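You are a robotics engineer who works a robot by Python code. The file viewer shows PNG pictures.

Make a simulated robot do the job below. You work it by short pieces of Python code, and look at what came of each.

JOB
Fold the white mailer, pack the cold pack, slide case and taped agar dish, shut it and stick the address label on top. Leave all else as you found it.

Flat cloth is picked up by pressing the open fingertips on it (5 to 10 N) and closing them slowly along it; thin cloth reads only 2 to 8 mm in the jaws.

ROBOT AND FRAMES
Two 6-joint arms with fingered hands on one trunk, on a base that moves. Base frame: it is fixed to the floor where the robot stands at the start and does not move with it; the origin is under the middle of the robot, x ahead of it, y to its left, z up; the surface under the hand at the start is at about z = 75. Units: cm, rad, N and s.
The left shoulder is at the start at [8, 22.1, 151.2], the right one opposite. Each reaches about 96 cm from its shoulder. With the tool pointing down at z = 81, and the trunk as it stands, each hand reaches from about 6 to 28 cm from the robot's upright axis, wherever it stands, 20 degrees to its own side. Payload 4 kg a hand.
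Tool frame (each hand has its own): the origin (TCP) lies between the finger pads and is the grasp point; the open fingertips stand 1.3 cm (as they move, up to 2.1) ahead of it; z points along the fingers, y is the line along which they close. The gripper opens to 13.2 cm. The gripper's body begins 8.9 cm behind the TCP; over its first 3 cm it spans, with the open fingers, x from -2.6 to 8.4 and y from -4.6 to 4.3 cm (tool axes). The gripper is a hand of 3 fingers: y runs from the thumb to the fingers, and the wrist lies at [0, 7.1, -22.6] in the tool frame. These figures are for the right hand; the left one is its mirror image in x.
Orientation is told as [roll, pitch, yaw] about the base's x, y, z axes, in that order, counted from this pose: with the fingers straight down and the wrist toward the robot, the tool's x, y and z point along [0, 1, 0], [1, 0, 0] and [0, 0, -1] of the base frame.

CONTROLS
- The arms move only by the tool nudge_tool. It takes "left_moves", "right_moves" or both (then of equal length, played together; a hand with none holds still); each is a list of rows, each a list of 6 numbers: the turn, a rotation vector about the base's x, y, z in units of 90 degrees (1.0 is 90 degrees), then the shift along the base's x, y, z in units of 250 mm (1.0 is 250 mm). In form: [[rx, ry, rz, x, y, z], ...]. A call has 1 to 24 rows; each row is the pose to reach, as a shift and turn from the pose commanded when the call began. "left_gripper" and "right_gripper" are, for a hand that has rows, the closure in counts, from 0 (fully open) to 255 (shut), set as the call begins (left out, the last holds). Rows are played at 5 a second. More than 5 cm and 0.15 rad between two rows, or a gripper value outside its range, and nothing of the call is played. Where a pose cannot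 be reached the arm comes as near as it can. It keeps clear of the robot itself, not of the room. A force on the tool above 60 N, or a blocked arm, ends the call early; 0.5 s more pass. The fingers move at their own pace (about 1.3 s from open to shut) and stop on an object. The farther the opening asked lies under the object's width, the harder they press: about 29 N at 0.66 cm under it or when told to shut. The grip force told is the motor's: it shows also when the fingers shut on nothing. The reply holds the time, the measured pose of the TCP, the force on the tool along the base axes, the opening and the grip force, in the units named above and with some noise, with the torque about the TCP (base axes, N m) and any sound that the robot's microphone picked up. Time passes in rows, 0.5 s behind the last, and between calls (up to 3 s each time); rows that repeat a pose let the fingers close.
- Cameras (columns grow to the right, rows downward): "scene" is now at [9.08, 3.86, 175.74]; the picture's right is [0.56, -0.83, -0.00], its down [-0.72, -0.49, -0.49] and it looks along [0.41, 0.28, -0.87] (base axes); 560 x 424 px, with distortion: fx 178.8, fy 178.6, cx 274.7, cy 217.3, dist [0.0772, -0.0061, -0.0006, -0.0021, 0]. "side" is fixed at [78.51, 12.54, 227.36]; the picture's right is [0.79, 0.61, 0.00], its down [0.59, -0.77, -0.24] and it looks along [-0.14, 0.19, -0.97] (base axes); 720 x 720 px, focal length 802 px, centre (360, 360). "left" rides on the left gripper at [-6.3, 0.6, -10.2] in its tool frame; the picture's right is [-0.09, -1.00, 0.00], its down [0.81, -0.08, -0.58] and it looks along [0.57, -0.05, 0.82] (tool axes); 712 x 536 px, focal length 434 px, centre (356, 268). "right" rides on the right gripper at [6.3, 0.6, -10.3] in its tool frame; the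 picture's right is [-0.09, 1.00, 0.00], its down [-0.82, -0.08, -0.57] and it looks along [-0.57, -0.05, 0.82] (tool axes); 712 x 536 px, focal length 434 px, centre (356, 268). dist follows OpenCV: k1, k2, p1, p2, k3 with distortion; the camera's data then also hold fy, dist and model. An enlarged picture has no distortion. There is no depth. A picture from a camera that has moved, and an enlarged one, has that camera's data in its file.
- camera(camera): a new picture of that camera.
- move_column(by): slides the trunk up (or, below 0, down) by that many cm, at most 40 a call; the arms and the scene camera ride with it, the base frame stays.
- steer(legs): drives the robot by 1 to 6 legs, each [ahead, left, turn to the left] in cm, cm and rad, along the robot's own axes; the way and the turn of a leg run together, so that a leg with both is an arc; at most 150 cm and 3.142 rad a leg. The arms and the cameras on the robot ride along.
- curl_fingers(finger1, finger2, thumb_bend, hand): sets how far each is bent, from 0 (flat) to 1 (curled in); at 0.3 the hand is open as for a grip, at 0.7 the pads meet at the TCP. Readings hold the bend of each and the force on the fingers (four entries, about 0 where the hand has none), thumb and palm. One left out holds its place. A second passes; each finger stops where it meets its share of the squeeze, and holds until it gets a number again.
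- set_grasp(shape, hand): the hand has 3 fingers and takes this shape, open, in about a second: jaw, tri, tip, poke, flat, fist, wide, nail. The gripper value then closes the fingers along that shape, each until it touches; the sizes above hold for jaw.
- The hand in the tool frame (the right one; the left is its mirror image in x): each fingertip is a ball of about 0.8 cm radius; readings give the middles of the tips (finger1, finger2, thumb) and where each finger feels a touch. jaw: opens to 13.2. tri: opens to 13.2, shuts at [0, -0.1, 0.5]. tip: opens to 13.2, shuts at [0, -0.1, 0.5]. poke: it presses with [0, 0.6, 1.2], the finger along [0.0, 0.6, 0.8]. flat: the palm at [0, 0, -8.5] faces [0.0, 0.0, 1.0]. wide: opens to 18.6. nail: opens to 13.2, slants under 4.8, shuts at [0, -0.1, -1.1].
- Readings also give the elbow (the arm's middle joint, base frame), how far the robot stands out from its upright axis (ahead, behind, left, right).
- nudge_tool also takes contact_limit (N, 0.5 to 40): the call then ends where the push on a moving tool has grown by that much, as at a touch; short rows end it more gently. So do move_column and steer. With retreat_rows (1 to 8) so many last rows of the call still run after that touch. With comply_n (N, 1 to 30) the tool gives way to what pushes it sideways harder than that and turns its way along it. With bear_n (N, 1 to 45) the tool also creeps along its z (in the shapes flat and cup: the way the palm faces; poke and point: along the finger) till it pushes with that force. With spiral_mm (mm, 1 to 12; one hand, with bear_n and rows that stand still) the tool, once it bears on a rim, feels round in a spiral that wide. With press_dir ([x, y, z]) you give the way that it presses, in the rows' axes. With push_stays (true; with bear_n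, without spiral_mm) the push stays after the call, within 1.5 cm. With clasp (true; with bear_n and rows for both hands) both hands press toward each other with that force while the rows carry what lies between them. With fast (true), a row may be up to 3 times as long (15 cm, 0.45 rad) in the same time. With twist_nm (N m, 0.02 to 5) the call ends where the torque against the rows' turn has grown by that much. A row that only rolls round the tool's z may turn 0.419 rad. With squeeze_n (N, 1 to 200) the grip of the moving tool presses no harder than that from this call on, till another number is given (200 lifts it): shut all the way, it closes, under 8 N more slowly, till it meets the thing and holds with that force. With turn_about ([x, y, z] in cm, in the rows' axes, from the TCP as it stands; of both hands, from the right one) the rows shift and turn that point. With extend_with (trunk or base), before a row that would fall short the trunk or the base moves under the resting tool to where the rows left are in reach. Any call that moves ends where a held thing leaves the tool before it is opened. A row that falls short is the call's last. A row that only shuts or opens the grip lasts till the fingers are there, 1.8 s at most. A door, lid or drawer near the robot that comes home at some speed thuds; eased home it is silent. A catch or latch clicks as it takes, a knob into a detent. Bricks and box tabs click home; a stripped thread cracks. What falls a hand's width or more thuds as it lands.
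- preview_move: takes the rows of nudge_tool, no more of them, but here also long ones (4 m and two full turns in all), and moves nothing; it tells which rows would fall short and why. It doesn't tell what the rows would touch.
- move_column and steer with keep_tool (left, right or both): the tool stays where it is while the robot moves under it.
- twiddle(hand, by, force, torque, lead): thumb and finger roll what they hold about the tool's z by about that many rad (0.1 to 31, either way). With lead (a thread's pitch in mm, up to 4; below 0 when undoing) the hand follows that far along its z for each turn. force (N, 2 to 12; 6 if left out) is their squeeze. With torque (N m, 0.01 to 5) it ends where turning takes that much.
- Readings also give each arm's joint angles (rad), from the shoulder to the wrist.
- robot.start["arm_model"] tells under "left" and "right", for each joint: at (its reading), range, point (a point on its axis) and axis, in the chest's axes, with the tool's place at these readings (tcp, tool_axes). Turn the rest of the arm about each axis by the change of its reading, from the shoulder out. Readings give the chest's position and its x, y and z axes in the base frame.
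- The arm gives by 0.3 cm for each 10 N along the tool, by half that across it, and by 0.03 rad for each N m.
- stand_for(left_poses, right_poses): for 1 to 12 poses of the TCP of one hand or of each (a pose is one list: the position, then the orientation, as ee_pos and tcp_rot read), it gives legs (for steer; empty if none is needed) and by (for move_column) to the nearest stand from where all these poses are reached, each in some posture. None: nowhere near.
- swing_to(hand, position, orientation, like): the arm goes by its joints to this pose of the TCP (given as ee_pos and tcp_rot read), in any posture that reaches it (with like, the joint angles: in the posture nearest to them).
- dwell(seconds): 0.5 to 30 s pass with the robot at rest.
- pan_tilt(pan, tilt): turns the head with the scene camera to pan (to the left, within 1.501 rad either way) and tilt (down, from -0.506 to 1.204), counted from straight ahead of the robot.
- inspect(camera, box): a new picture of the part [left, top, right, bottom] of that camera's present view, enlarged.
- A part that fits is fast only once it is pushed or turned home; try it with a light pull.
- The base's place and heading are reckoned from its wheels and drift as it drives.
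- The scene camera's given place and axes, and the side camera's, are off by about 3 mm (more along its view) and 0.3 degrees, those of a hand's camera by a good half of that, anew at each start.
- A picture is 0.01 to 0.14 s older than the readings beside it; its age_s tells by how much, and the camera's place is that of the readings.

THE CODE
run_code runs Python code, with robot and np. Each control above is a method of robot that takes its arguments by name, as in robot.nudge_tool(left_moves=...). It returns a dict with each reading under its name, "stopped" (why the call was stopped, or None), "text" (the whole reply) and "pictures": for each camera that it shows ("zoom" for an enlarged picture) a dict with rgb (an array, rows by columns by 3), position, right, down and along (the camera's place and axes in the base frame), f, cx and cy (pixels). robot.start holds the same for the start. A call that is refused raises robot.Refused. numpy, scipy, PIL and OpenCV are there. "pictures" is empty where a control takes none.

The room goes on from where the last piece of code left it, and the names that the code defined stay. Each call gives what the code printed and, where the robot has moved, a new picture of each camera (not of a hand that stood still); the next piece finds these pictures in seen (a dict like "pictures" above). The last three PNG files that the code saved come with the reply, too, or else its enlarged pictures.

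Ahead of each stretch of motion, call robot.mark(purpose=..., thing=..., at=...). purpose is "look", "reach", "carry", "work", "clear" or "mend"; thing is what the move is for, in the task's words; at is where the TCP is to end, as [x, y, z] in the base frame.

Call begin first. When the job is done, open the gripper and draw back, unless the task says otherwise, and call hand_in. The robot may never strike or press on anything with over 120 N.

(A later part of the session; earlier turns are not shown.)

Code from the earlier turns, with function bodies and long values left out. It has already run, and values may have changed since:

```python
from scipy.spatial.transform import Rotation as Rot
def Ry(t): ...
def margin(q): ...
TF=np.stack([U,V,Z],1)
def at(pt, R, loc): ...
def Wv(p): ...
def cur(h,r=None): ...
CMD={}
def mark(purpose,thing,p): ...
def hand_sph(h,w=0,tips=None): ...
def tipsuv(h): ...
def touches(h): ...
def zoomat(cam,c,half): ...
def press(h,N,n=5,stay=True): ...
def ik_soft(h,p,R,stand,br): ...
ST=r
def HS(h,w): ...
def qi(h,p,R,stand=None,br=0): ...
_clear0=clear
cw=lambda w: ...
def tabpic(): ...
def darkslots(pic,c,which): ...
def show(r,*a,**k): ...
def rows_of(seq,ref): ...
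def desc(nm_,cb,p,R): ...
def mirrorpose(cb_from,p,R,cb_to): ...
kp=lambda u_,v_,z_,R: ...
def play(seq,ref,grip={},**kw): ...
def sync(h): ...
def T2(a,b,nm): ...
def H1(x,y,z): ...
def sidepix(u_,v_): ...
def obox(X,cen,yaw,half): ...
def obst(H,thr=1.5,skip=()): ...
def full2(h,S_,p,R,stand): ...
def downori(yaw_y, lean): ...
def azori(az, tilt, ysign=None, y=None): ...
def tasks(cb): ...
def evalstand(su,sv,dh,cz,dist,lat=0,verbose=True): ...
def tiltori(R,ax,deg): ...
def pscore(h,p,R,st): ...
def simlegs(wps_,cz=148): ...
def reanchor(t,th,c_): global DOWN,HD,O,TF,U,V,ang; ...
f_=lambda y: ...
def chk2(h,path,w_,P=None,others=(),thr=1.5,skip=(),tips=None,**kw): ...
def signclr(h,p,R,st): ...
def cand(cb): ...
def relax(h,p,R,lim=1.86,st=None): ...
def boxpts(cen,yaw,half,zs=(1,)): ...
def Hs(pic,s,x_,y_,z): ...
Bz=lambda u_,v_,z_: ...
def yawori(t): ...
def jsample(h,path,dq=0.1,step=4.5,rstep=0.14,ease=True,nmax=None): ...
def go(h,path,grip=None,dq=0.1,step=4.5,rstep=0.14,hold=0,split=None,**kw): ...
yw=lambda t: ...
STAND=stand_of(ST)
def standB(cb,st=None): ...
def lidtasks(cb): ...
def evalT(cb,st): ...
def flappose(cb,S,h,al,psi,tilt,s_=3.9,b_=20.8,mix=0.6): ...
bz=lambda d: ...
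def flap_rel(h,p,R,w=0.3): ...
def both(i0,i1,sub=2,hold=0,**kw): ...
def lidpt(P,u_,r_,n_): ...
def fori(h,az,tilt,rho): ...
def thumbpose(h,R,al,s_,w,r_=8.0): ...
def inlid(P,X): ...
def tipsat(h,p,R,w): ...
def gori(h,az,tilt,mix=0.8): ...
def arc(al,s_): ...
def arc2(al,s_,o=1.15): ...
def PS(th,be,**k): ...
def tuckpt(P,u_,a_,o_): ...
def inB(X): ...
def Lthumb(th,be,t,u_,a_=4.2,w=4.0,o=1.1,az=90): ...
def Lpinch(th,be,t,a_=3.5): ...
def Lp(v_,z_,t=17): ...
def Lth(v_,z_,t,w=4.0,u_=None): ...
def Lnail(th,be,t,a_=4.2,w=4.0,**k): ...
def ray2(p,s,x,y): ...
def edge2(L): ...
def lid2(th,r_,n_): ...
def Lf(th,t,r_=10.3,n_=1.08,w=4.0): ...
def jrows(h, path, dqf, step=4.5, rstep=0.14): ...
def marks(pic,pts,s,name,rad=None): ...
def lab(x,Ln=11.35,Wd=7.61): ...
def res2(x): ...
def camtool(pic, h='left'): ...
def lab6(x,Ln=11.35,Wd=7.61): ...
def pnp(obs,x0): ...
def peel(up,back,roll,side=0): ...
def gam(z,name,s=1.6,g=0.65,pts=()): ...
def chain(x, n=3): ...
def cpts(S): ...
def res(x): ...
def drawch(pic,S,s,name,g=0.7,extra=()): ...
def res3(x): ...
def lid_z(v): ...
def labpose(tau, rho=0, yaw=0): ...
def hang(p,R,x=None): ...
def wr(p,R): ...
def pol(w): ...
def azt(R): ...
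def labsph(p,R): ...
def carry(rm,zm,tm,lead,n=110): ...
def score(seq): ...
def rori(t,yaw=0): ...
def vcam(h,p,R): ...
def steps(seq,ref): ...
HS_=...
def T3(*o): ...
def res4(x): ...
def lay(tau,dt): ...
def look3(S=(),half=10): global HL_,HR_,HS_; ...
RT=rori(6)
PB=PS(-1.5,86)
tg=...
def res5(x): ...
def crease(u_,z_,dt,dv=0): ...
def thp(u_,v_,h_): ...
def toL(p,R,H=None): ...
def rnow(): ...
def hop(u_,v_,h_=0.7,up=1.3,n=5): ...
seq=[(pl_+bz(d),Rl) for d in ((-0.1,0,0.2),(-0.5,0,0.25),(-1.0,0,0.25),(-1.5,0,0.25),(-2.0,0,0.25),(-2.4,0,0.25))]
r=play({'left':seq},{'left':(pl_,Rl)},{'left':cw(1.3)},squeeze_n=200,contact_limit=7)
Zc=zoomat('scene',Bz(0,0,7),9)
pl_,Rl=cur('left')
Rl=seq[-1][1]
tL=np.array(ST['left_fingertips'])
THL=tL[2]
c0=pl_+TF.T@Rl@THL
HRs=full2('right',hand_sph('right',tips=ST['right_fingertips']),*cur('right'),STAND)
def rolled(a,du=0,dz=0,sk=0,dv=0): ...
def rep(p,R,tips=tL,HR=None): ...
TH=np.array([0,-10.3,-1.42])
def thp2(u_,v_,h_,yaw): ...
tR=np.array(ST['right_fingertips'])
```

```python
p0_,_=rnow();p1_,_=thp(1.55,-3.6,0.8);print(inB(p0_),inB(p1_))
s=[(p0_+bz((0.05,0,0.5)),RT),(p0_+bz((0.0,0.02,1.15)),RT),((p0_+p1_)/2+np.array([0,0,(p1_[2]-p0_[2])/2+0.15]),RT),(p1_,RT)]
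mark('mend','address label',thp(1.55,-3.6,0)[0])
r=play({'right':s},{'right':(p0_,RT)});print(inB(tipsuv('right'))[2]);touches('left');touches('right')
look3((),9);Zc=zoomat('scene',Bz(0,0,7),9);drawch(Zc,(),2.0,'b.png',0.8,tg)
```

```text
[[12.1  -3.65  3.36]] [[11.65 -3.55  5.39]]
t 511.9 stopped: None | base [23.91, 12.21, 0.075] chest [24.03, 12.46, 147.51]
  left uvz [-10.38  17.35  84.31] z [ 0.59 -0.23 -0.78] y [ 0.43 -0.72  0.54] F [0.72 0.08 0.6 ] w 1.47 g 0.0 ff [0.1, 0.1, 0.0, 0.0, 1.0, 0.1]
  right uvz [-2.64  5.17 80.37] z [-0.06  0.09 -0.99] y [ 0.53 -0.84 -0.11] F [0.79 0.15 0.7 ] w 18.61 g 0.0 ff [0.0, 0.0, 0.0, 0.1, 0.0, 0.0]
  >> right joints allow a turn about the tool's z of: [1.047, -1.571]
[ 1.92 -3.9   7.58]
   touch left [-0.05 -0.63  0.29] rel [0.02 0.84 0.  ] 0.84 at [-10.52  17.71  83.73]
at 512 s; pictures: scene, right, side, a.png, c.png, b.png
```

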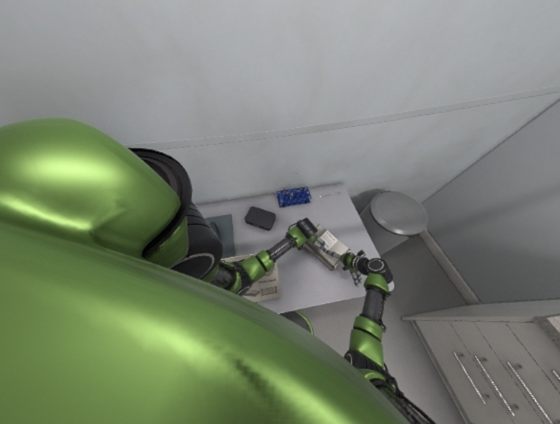

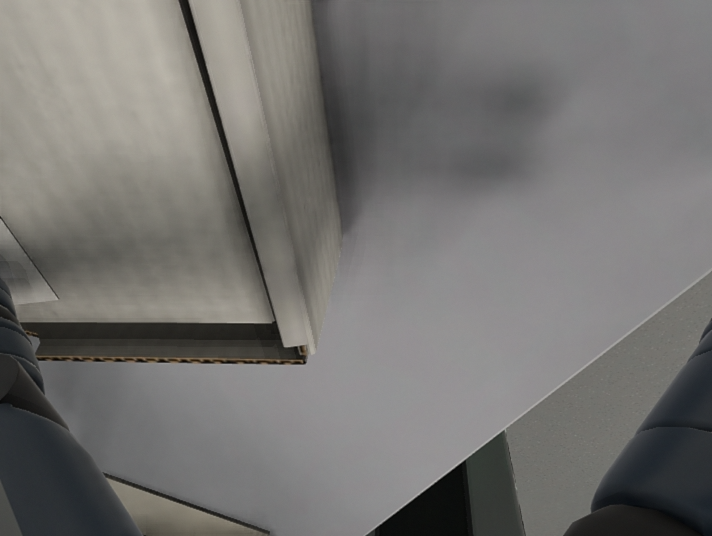

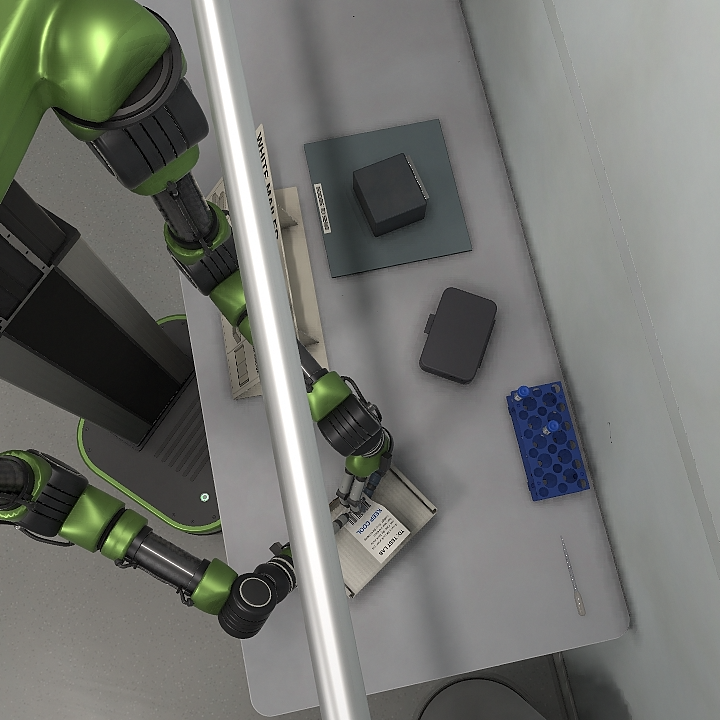

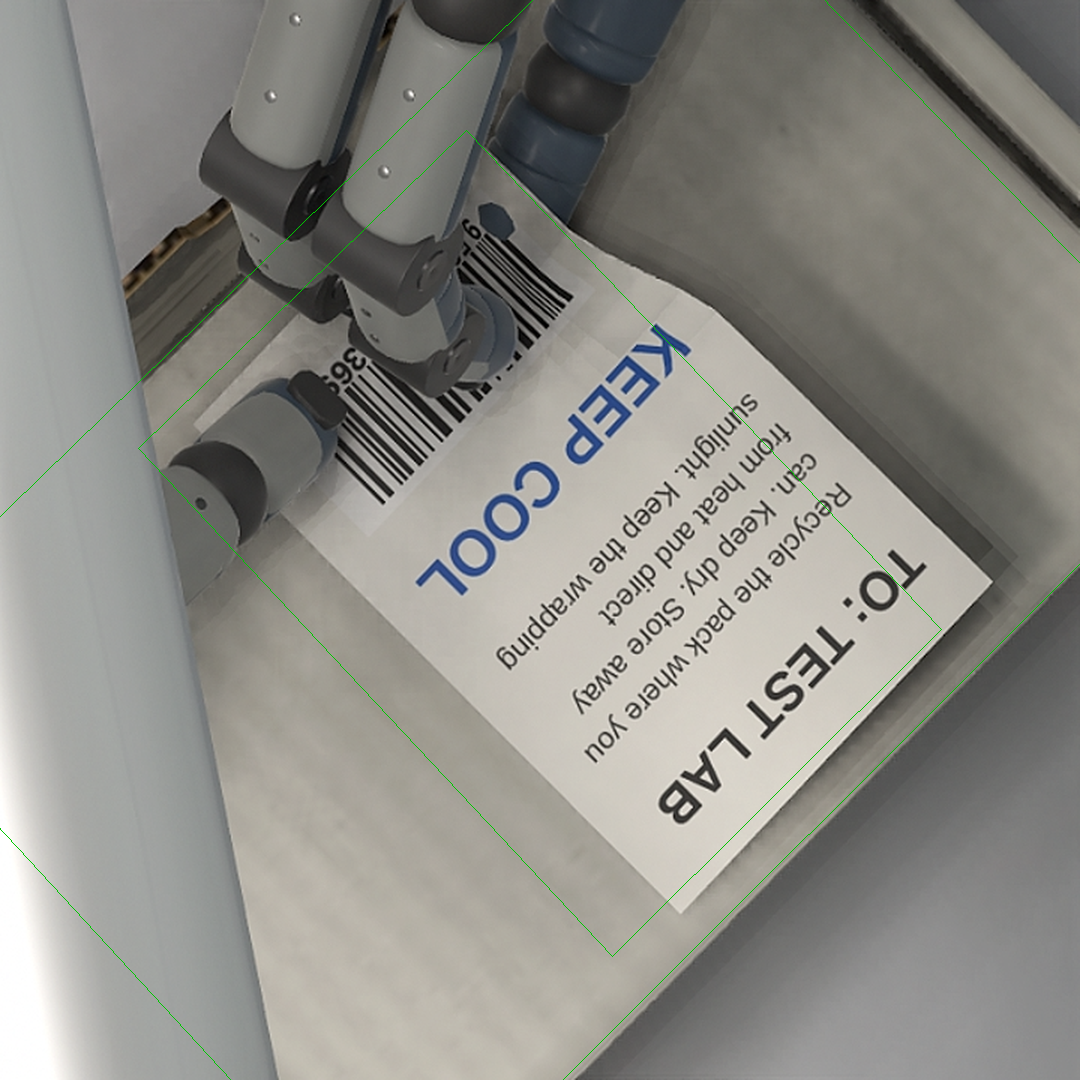

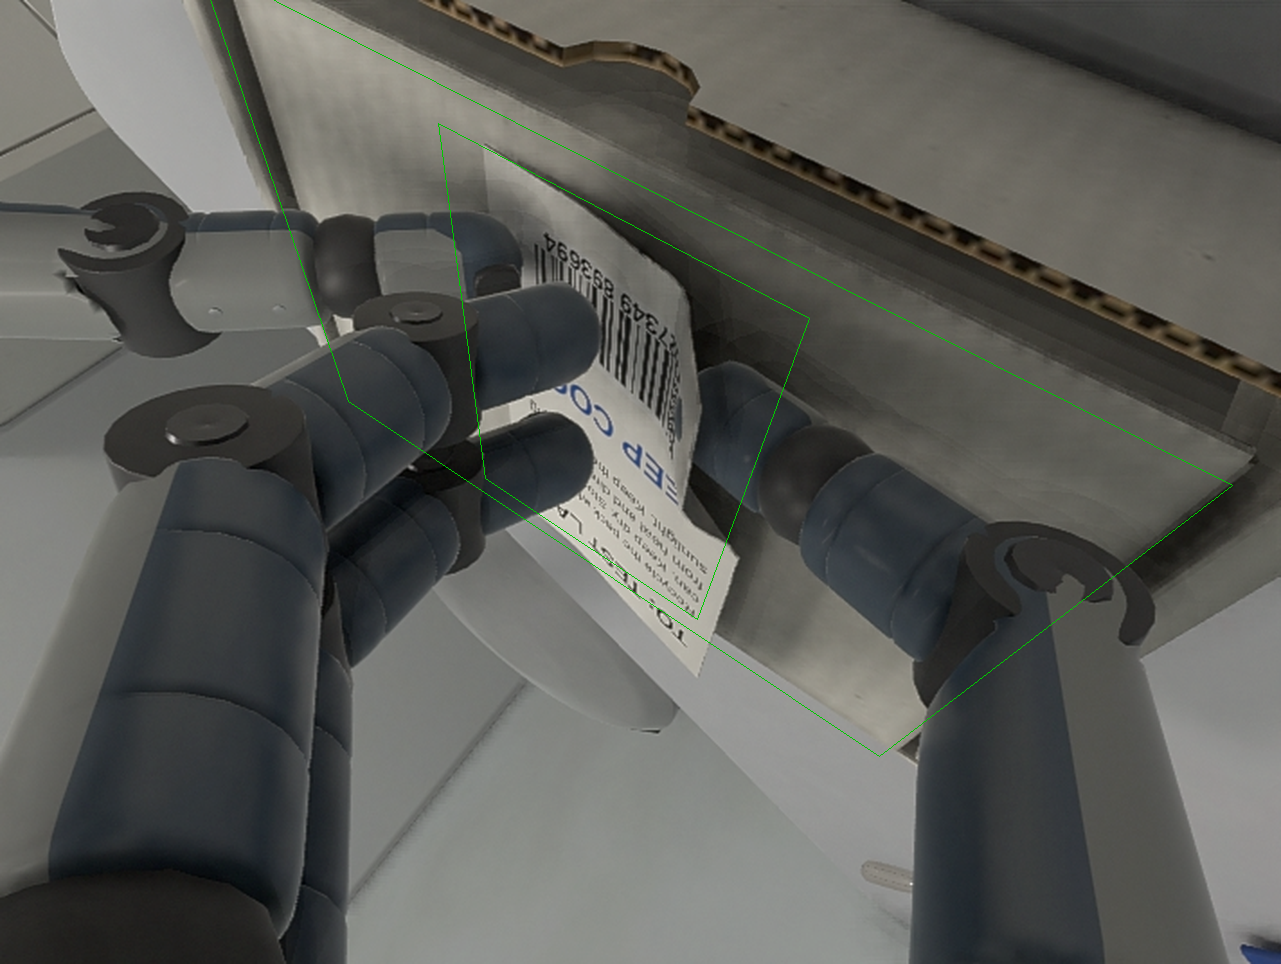

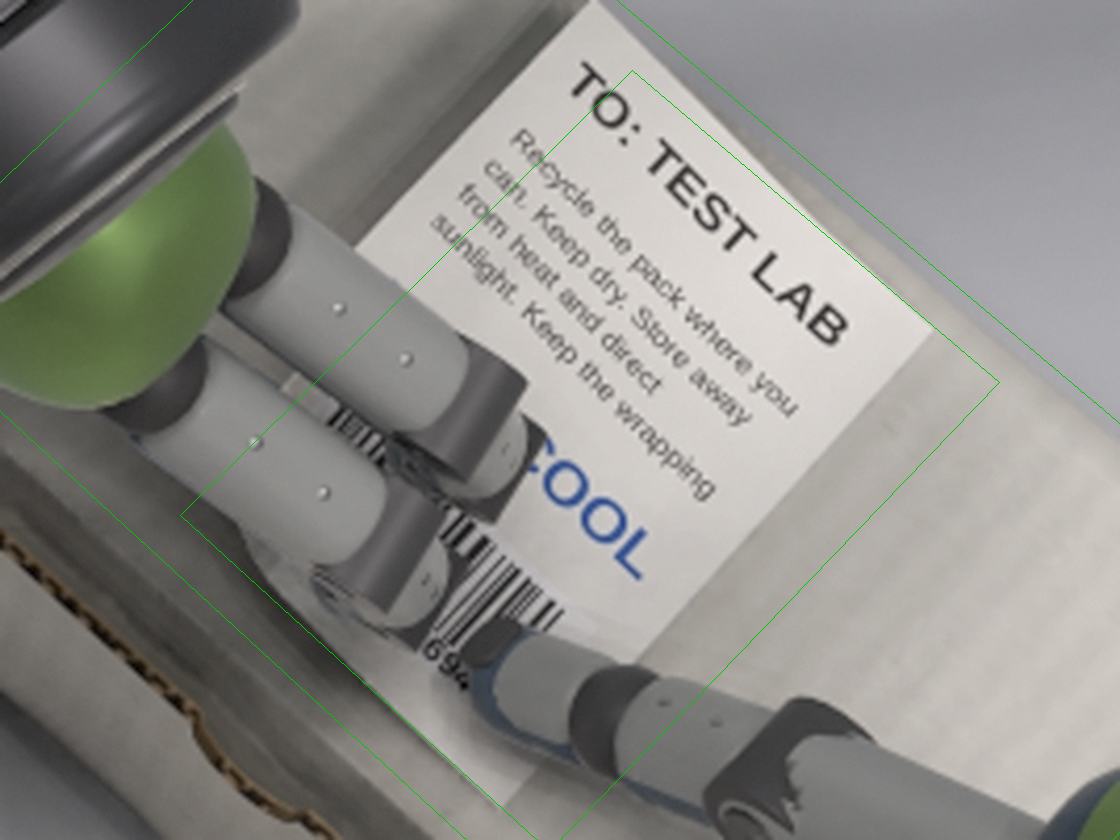

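```python
r=press('right',16,9,True);print(inB(tipsuv('right'))[2]);touches('left')
pl_,_=cur('left');tL=np.array(ST['left_fingertips']);THL=np.array([0,-1.5,0.4]);c0=pl_+TF.T@Rl@THL;print('thumb',inB(c0))
HRs=full2('right',hand_sph('right',tips=ST['right_fingertips']),*cur('right'),STAND)
ks=[(3,0,0.02,-1),(9,0,0.06,-3.5),(15,0,0.1,-6),(21,0,0.15,-8.5),(27,-0.05,0.2,-11),(33,-0.1,0.28,-13.5),(37,-0.2,0.35,-15)]
seq=[rolled(*k) for k in ks]
for k,(p,R) in zip(ks,seq): print(k,rep(p,R,tL))
if all(float(rep(p,R,tL)[0].split()[1])>0.5 for p,R in seq):
    mark('mend','address label',seq[-1][0])
    r=play({'left':seq},{'left':(pl_,Rl)},contact_limit=5)
    touches('left');touches('right');print(inB(tipsuv('left'))[2],ST['left_moment'],[l for l in r['text'].split('\n') if 'press' in l])
    look3((),9);Zc=zoomat('scene',Bz(0,0,7),9);drawch(Zc,(),2.0,'b.png',0.8,tg)
```

```text
t 514.3 stopped: None | base [23.91, 12.22, 0.075] chest [23.87, 12.48, 147.58]
  left uvz [-10.6   17.46  84.15] z [ 0.59 -0.23 -0.78] y [ 0.43 -0.72  0.54] F [0.77 0.79 0.9 ] w 1.31 g 0.1 ff [0.0, 0.0, 0.0, 0.0, 0.9, 0.1]
  right uvz [-2.6   5.57 79.  ] z [-0.08  0.14 -0.99] y [ 0.53 -0.83 -0.16] F [-4.31  1.99 16.3 ] w 18.49 g 0.1 ff [0.0, 0.0, 0.0, 0.0, 17.0, 0.1]
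  >> right joints allow a turn about the tool's z of: [1.047, -5.061]
   touch right [ -0.08 -10.14  -0.82] rel [-0.12  0.06  0.55] 0.57 at [-7.97 13.86 81.42]
[ 1.78 -3.67  6.73]
   touch left [ 0.1  -0.8   0.41] rel [0.08 0.76 0.06] 0.77 at [-10.64  18.    83.43]
thumb [[-3.75 -3.95  7.78]]
(3, 0, 0.02, -1) ('R 2.0 f1tip thtip', [('thtip-lid', 0.8), ('th-lid', 1.2)], 'sign 2.5', 'm 0.72')
(9, 0, 0.06, -3.5) ('R 1.9 f1tip thtip', [('thtip-lid', 0.9), ('th-lid', 1.3)], 'sign 3.3', 'm 0.64')
(15, 0, 0.1, -6) ('R 1.7 f1tip thtip', [('thtip-lid', 0.9), ('f1tip-lid', 1.4), ('th-lid', 1.4)], 'sign 4.1', 'm 0.57')
(21, 0, 0.15, -8.5) ('R 1.6 f1tip thtip', [('thtip-lid', 1.0), ('f1tip-lid', 1.1), ('f1tip-tuck', 1.3)], 'sign 4.8', 'm 0.50')
(27, -0.05, 0.2, -11) ('R 1.6 f1tip thtip', [('f1tip-lid', 0.9), ('thtip-lid', 1.0), ('f1tip-tuck', 1.1)], 'sign 5.5', 'm 0.43')
(33, -0.1, 0.28, -13.5) ('R 1.6 f2 thtip', [('f1tip-lid', 0.7), ('f2tip-lid', 1.0), ('f1tip-tuck', 1.0)], 'sign 6.2', 'm 0.37')
(37, -0.2, 0.35, -15) ('R 1.3 f2 th', [('f1tip-lid', 0.6), ('f2tip-lid', 0.9), ('f1tip-tuck', 0.9)], 'sign 6.7', 'm 0.33')
t 516.9 stopped: None | base [23.91, 12.22, 0.075] chest [23.94, 12.43, 147.66]
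  left uvz [-10.25  17.29  83.71] z [ 0.07  0.13 -0.99] y [ 0.52 -0.85 -0.07] F [-0.57 -0.88  0.3 ] w 1.27 g 0.1 ff [0.0, 0.1, 0.0, 0.0, 0.9, 0.0]
  right uvz [-2.51  5.42 78.94] z [-0.08  0.14 -0.99] y [ 0.53 -0.83 -0.16] F [-1.82  0.29 15.5 ] w 18.6 g 0.1 ff [0.1, 0.0, 0.1, 0.1, 15.5, 0.0]
  >> left joints allow a turn about the tool's z of: [1.571, -0.698]
   touch left [ 0.05 -1.12 -0.34] rel [ 0.11  0.47 -0.86] 0.99 at [-10.81  18.23  84.14]
   touch right [ -0.02 -10.24  -0.89] rel [-0.02  0.1   0.59] 0.6 at [-7.88 13.82 81.45]
[-3.98 -3.89  8.06] [-0.02, -0.03, 0.01] ['right_still pressing with: 16']
at 517 s; pictures: scene, right, left, side, a.png, c.png, b.png
```

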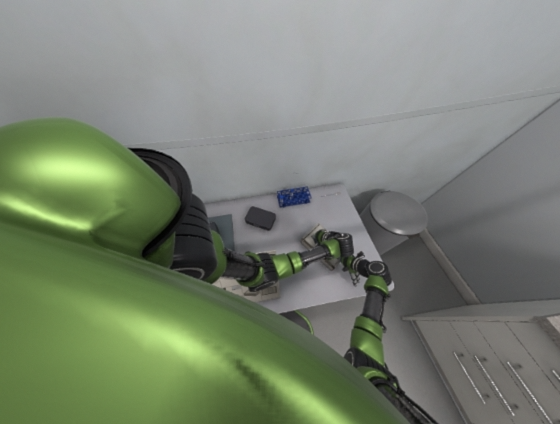

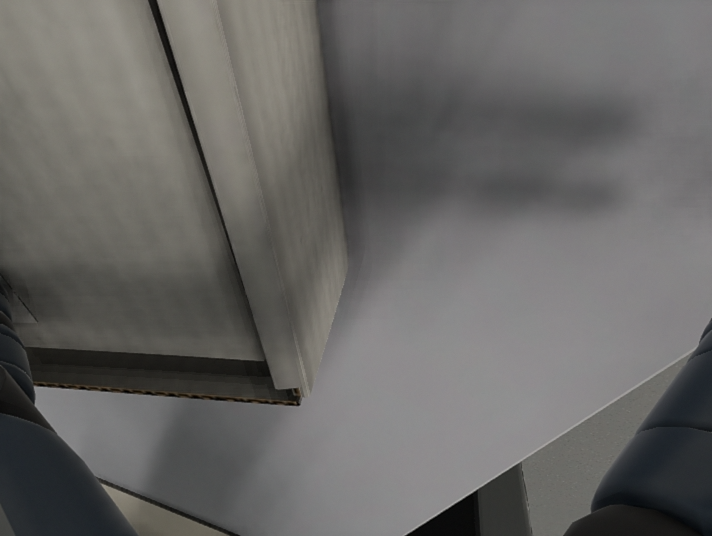

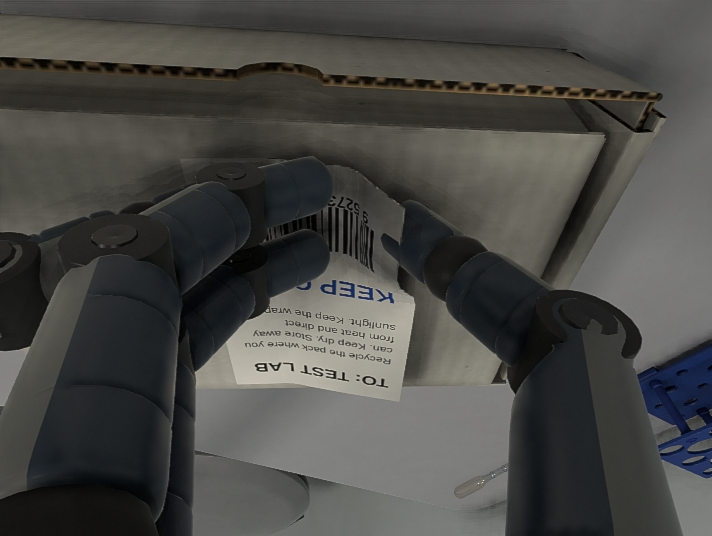

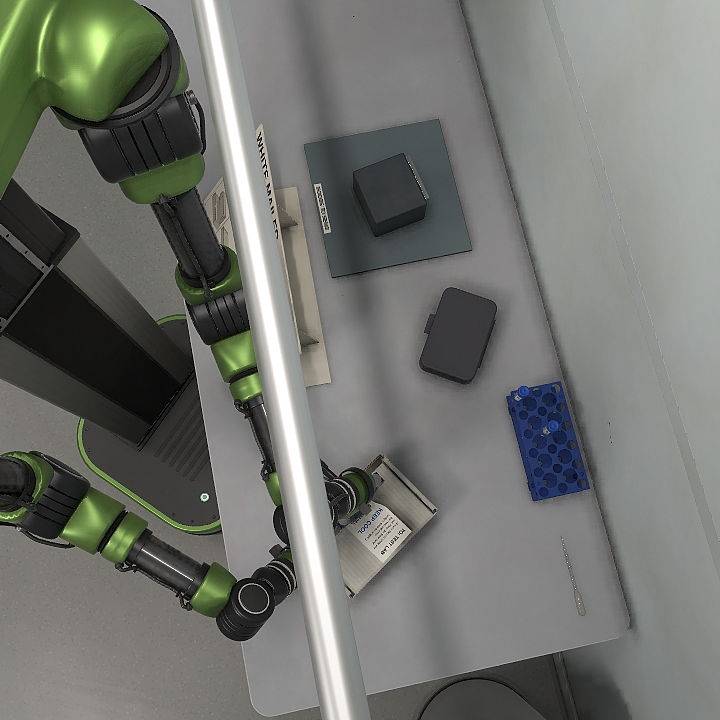

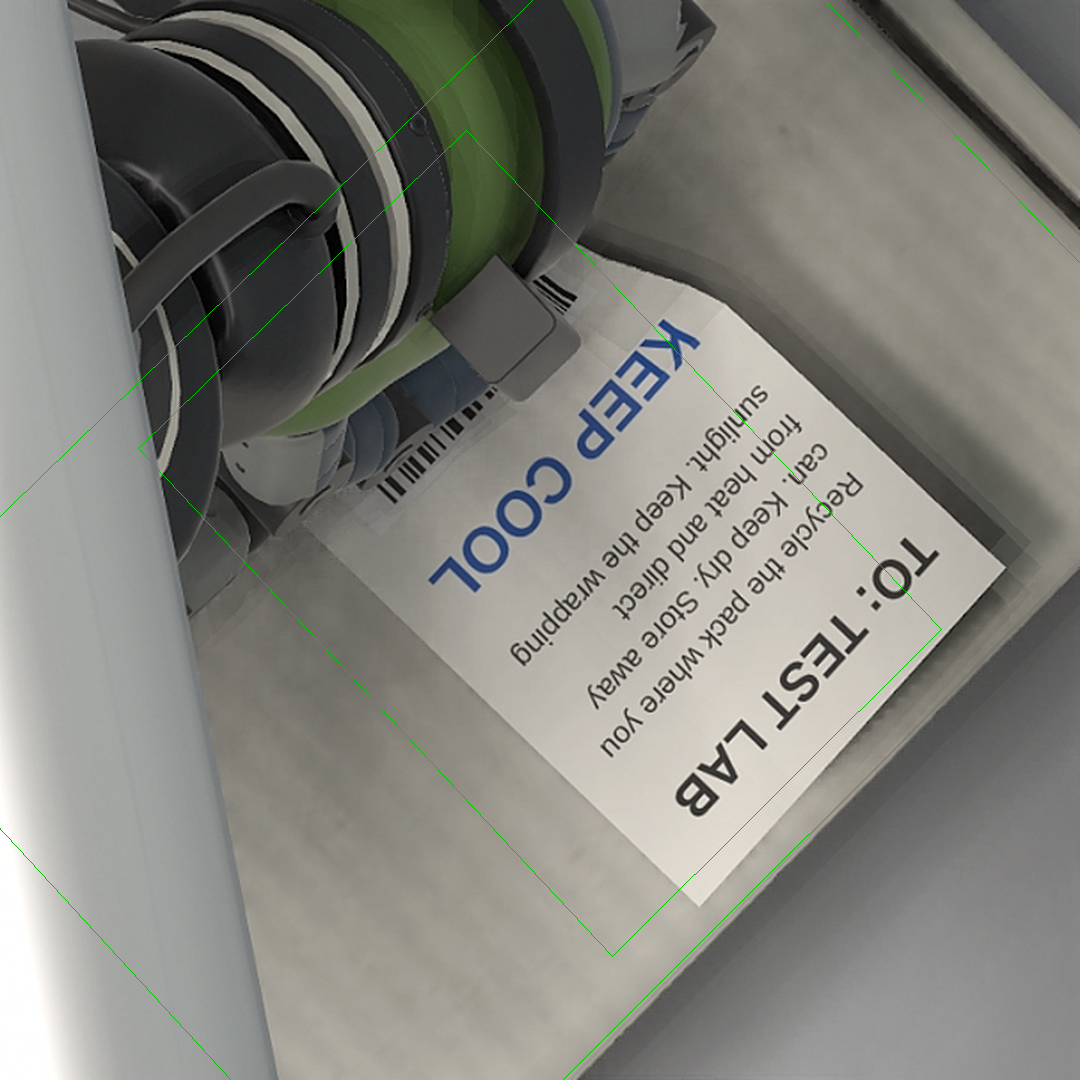

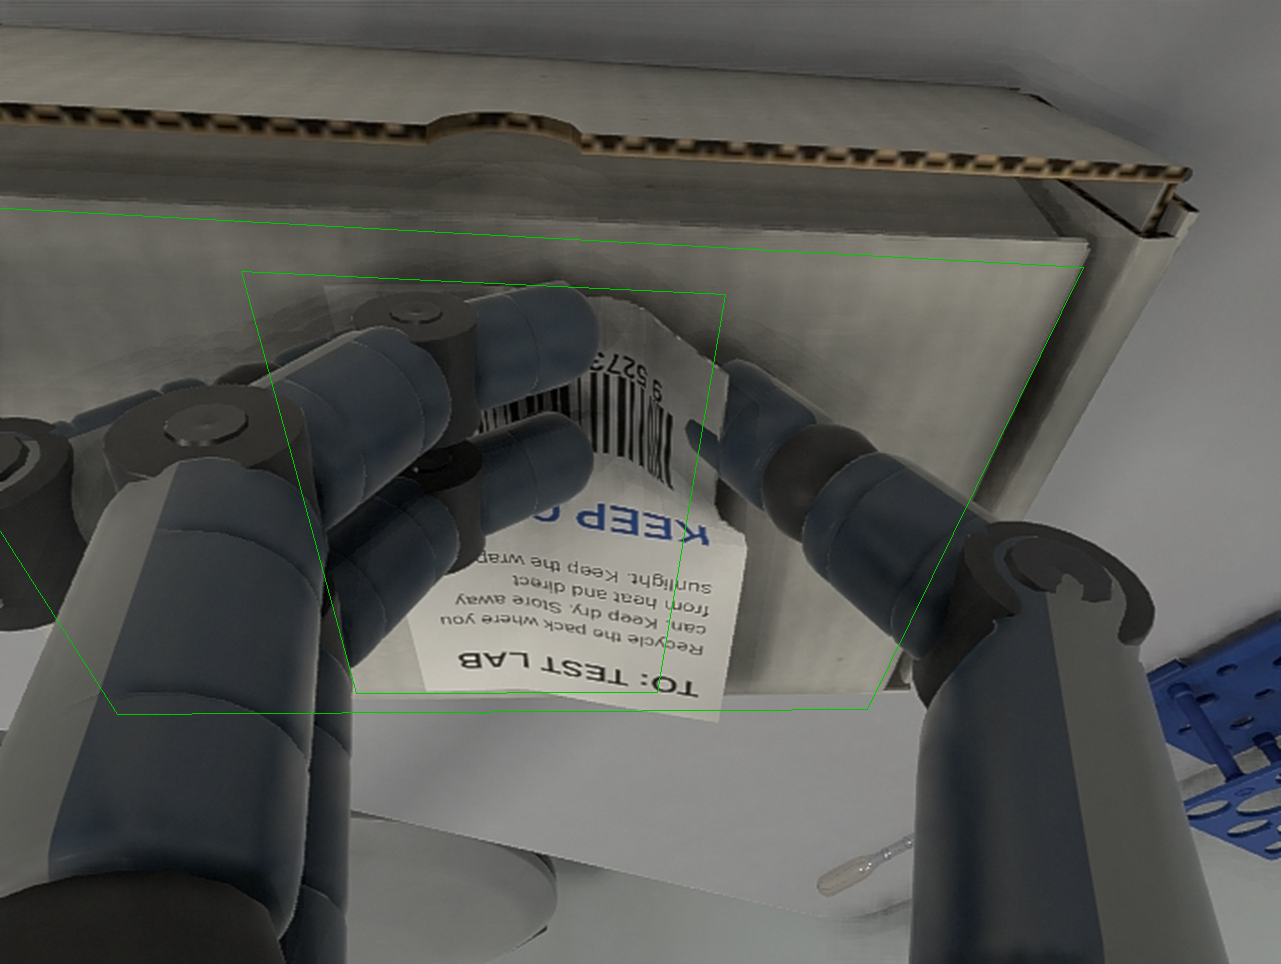

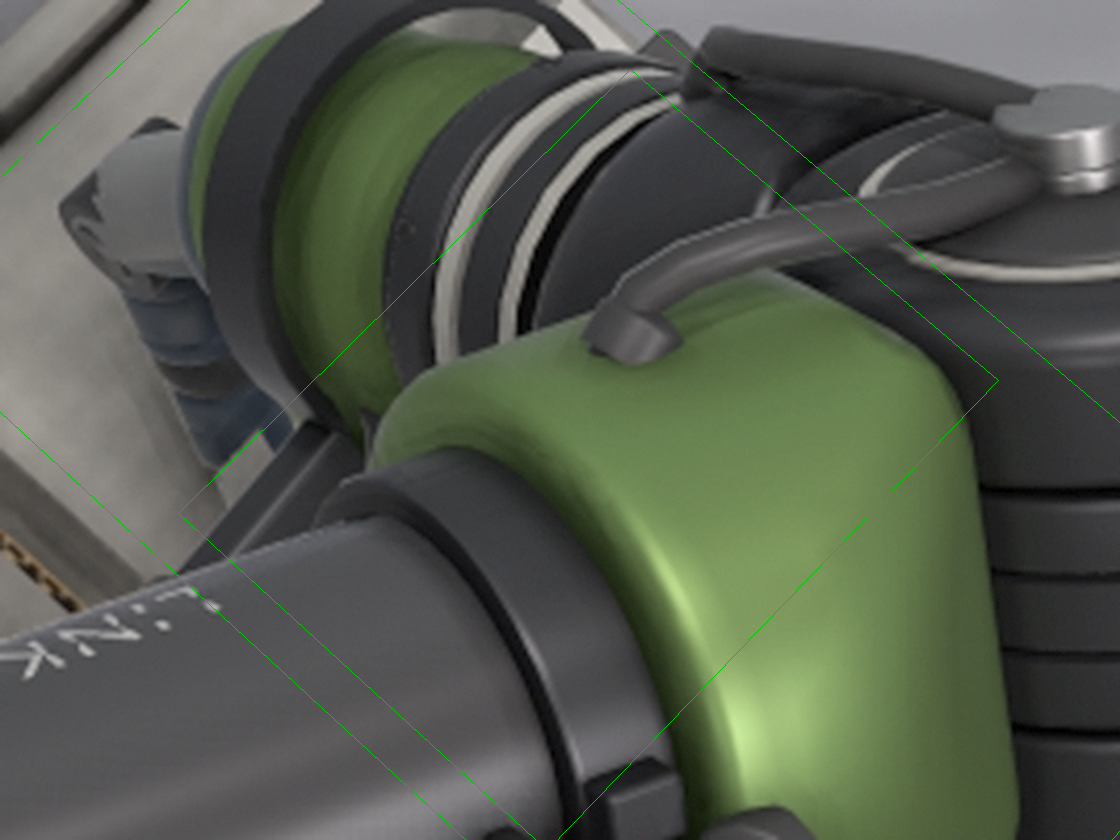

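```python
pl_,Rl2=CMD['left']
seq=[(pl_+bz(d),Rl2) for d in ((-0.25,0,-0.05),(-0.55,0,-0.1),(-0.85,0,-0.15),(-1.15,0,-0.15),(-1.45,0,-0.15),(-1.75,0,-0.15),(-2.05,0,-0.15))]
mark('clear','address label',seq[-1][0])
r=play({'left':seq},{'left':(pl_,Rl2)},contact_limit=4.5)
touches('left');touches('right');print(inB(tipsuv('left'))[2],ST['left_moment'],[l for l in r['text'].split('\n') if 'press' in l])
look3((),9)
Za=robot.inspect(camera='left',box=[220,110,500,320])['pictures']['zoom'];gam(Za,'b.png',1.6,0.55)
```

```text
t 518.3 stopped: stopped in row 4 (left hand): the force on the tool changed by as much as was asked; the commanded pose now lies on the row's line, as far along as the tool got | base [23.91, 12.21, 0.075] chest [24.0, 12.29, 147.65]
  left uvz [-10.22  17.41  83.62] z [ 0.07  0.13 -0.99] y [ 0.52 -0.85 -0.07] F [ 0.58 -0.69  0.1 ] w 0.95 g 11.6 ff [2.8, 1.5, 0.1, 0.0, 2.7, 0.1]
  right uvz [-2.49  5.37 78.86] z [-0.08  0.13 -0.99] y [ 0.53 -0.84 -0.15] F [-1.74 -0.42 14.1 ] w 18.6 g 0.1 ff [0.1, 0.0, 0.1, 0.0, 14.0, 0.0]
  >> left joints allow a turn about the tool's z of: [1.571, -0.873]
  >> stopped in row 4 (left hand): the force on the tool changed by as much as was asked; the commanded pose now lies on the row's line, as far along as the tool got
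   touch left [-1.24  0.22  0.41] rel [-0.09 -0.59  0.06] 0.6 at [-11.13  16.64  83.04]
   touch left [ 1.01 -0.03  0.33] rel [-0.23 -0.73  0.05] 0.77 at [-9.35 17.99 83.42]
   touch left [ 0.01 -0.03  0.03] rel [ 0.04  0.6  -0.12] 0.61 at [-10.22  17.44  83.59]
   touch right [  0.03 -10.39  -1.03] rel [0.02 0.02 0.58] 0.58 at [-7.86 13.94 81.48]
[-3.08 -3.83  8.26] [-0.01, 0.02, 0.03] ['right_still pressing with: 16']
at 518 s; pictures: scene, left, side, a.png, c.png, b.png
```

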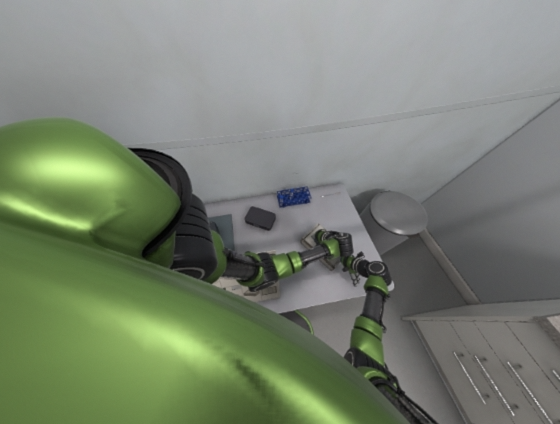

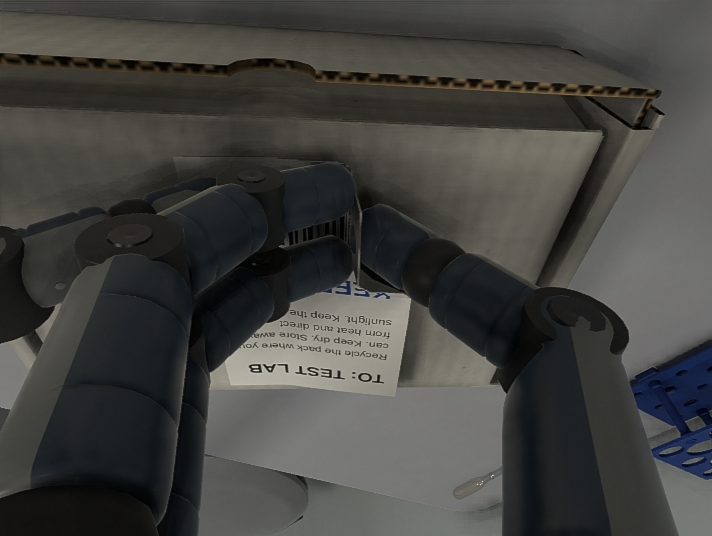

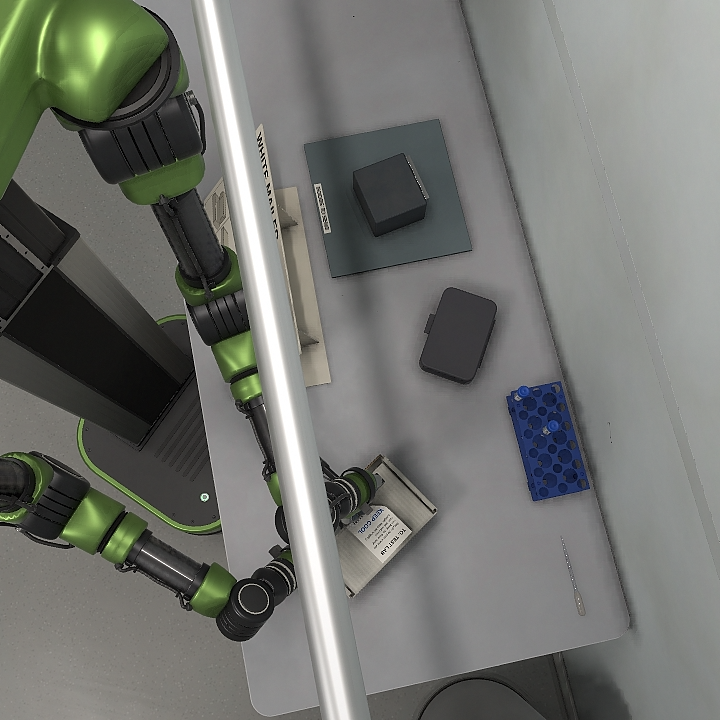

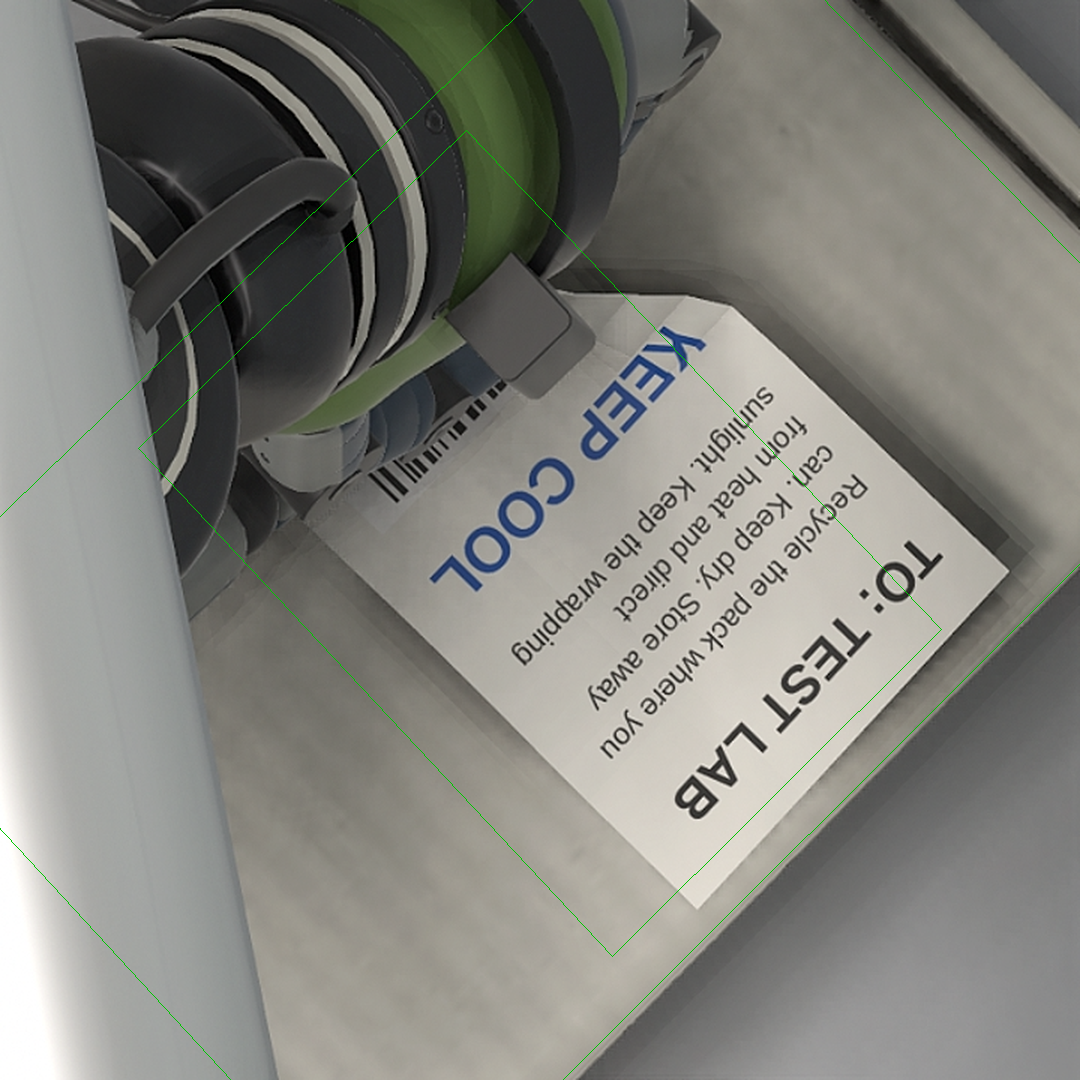

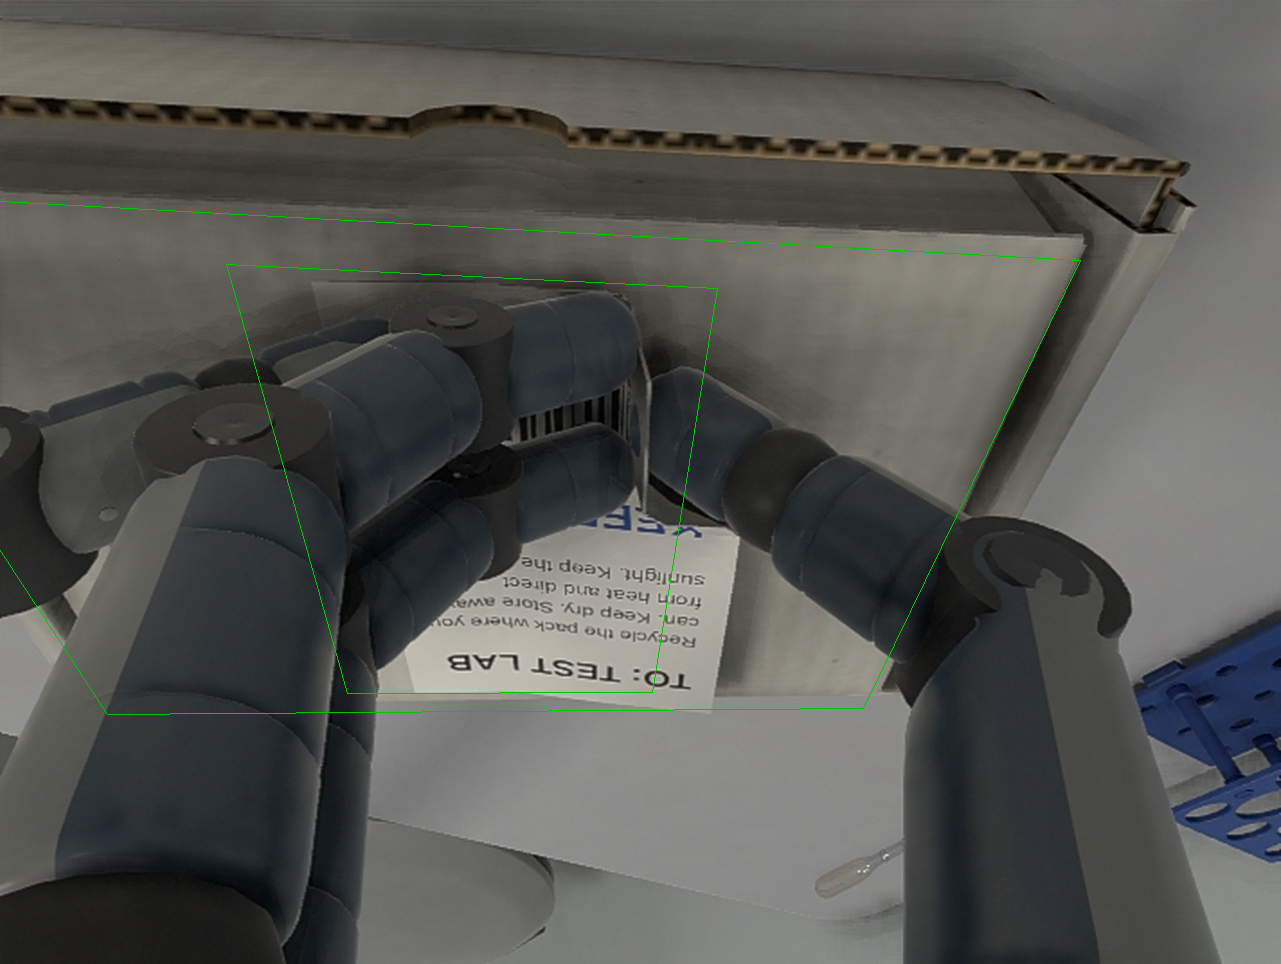

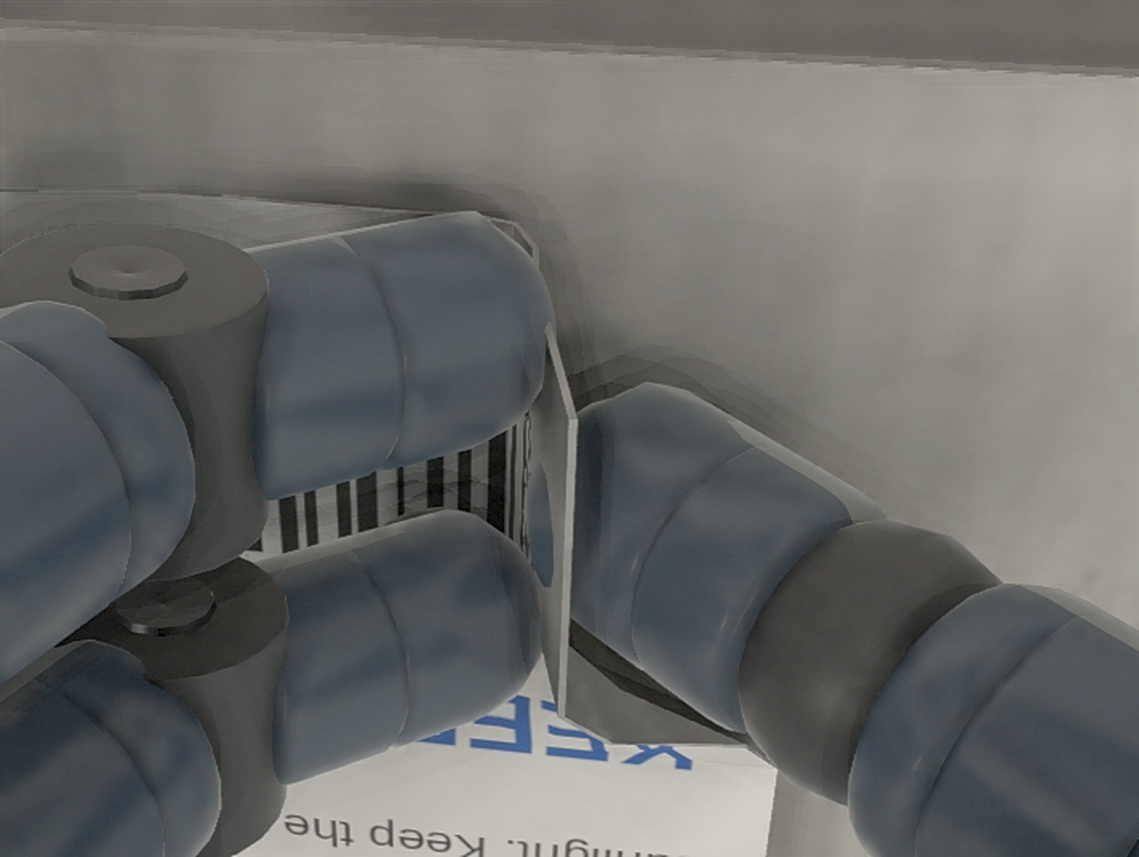

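```python
def labc(pic,**k):
    return {n:inB(Hs(pic,1.5,x_,y_,75.25+z_))[0] for n,(x_,y_,z_) in k.items()}
print(labc(HS_,NL=(697,908,6.5),foot=(302,520,6.3),NR=(1008,571,7.6),back1=(568,1080,6.5),back2=(1080,570,6.5),left1=(860,0,6.3),left2=(1080,222,6.4)))
p0_,_=cur('right');p0_=p0_+bz((0.15,0,-0.4));p1_,_=thp(1.6,2.4,1.3)
sR=[(p0_+bz((0.05,0,0.7)),RT),(p0_+bz((0.1,0.1,1.7)),RT),(p0_+bz((0.15,1.2,2.5)),RT),(p0_+bz((0.1,3.2,2.8)),RT),(p1_+bz((0,-0.9,0.15)),RT),(p1_,RT)]
pl_,_=cur('left');tL=np.array(ST['left_fingertips']);print(tL,ST['left_bend'])
HLn=full2('left',hand_sph('left',tips=list(tL)),pl_,Rl2,STAND);print([toL(p,R,HLn) for p,R in sR])
def yawed(a,d):
    R=Rot.from_rotvec([0,0,np.radians(a)]).as_matrix()@Rl2;return pl_+bz(d),R
sL=[yawed(0,(0,0,0))]*3+[yawed(-1,(0.1,-0.06,0)),yawed(-2.2,(0.25,-0.14,0)),yawed(-3,(0.35,-0.2,0))]
mark('mend','address label',sL[-1][0])
r=play({'left':sL,'right':sR},{'left':(pl_,Rl2),'right':(p0_,RT)})
touches('left');print(ST['left_fingertips'],ST['left_bend'],inB(tipsuv('right'))[2])
look3((),9)
```

```text
{'NL': array([2.26, 6.56, 6.5 ]), 'foot': array([ 2.64, -2.5 ,  6.3 ]), 'NR': array([-5.2 ,  6.22,  7.6 ]), 'back1': array([5.7 , 7.06, 6.5 ]), 'back2': array([-6.15,  7.07,  6.5 ]), 'left1': array([-10.13,  -2.21,   6.3 ]), 'left2': array([-10.19,   3.01,   6.4 ])}
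[[-1.15  0.81  0.35]
 [ 1.24  0.7   0.28]
 [-0.03 -0.63  0.15]] [0.71, 0.71, 0.68]
[(np.float64(1.8), 'f2', 'th'), (np.float64(1.3), 'f2', 'th'), (np.float64(0.9), 'f2', 'th'), (np.float64(1.8), 'f2', 'th'), (np.float64(3.2), 'f2', 'th'), (np.float64(4.0), 'f2', 'th')]
t 519.6 stopped: stopped in row 5 (left hand): the held thing left the tool; the commanded pose is now the measured one | base [23.91, 12.22, 0.075] chest [24.05, 12.34, 147.56]
  left uvz [-10.29  17.51  83.5 ] z [ 0.07  0.13 -0.99] y [ 0.52 -0.85 -0.07] F [-0.21  0.09 -1.2 ] w 1.42 g 0.0 ff [0.0, 0.0, 0.1, 0.0, 0.7, 0.1]
  right uvz [-2.1   5.35 80.36] z [-0.06  0.1  -0.99] y [ 0.53 -0.84 -0.12] F [ 0.32 -0.38 -0.4 ] w 18.6 g 0.0 ff [0.0, 0.0, 0.0, 0.0, 0.1, 0.1]
  >> left joints allow a turn about the tool's z of: [1.571, -0.873]
  >> right joints allow a turn about the tool's z of: [1.047, -1.571]
  >> stopped in row 5 (left hand): the held thing left the tool; the commanded pose is now the measured one
   touch left [ 0.16 -1.11  0.06] rel [ 0.1   0.73 -0.4 ] 0.84 at [-10.73  18.54  83.54]
[[-1.27, 1.39, 0.5], [1.21, 1.38, 0.51], [0.06, -1.84, 0.46]] [0.66, 0.66, 0.65] [ 2.12 -3.38  7.68]
at 520 s; pictures: scene, right, left, side, a.png, b.png, c.png
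```

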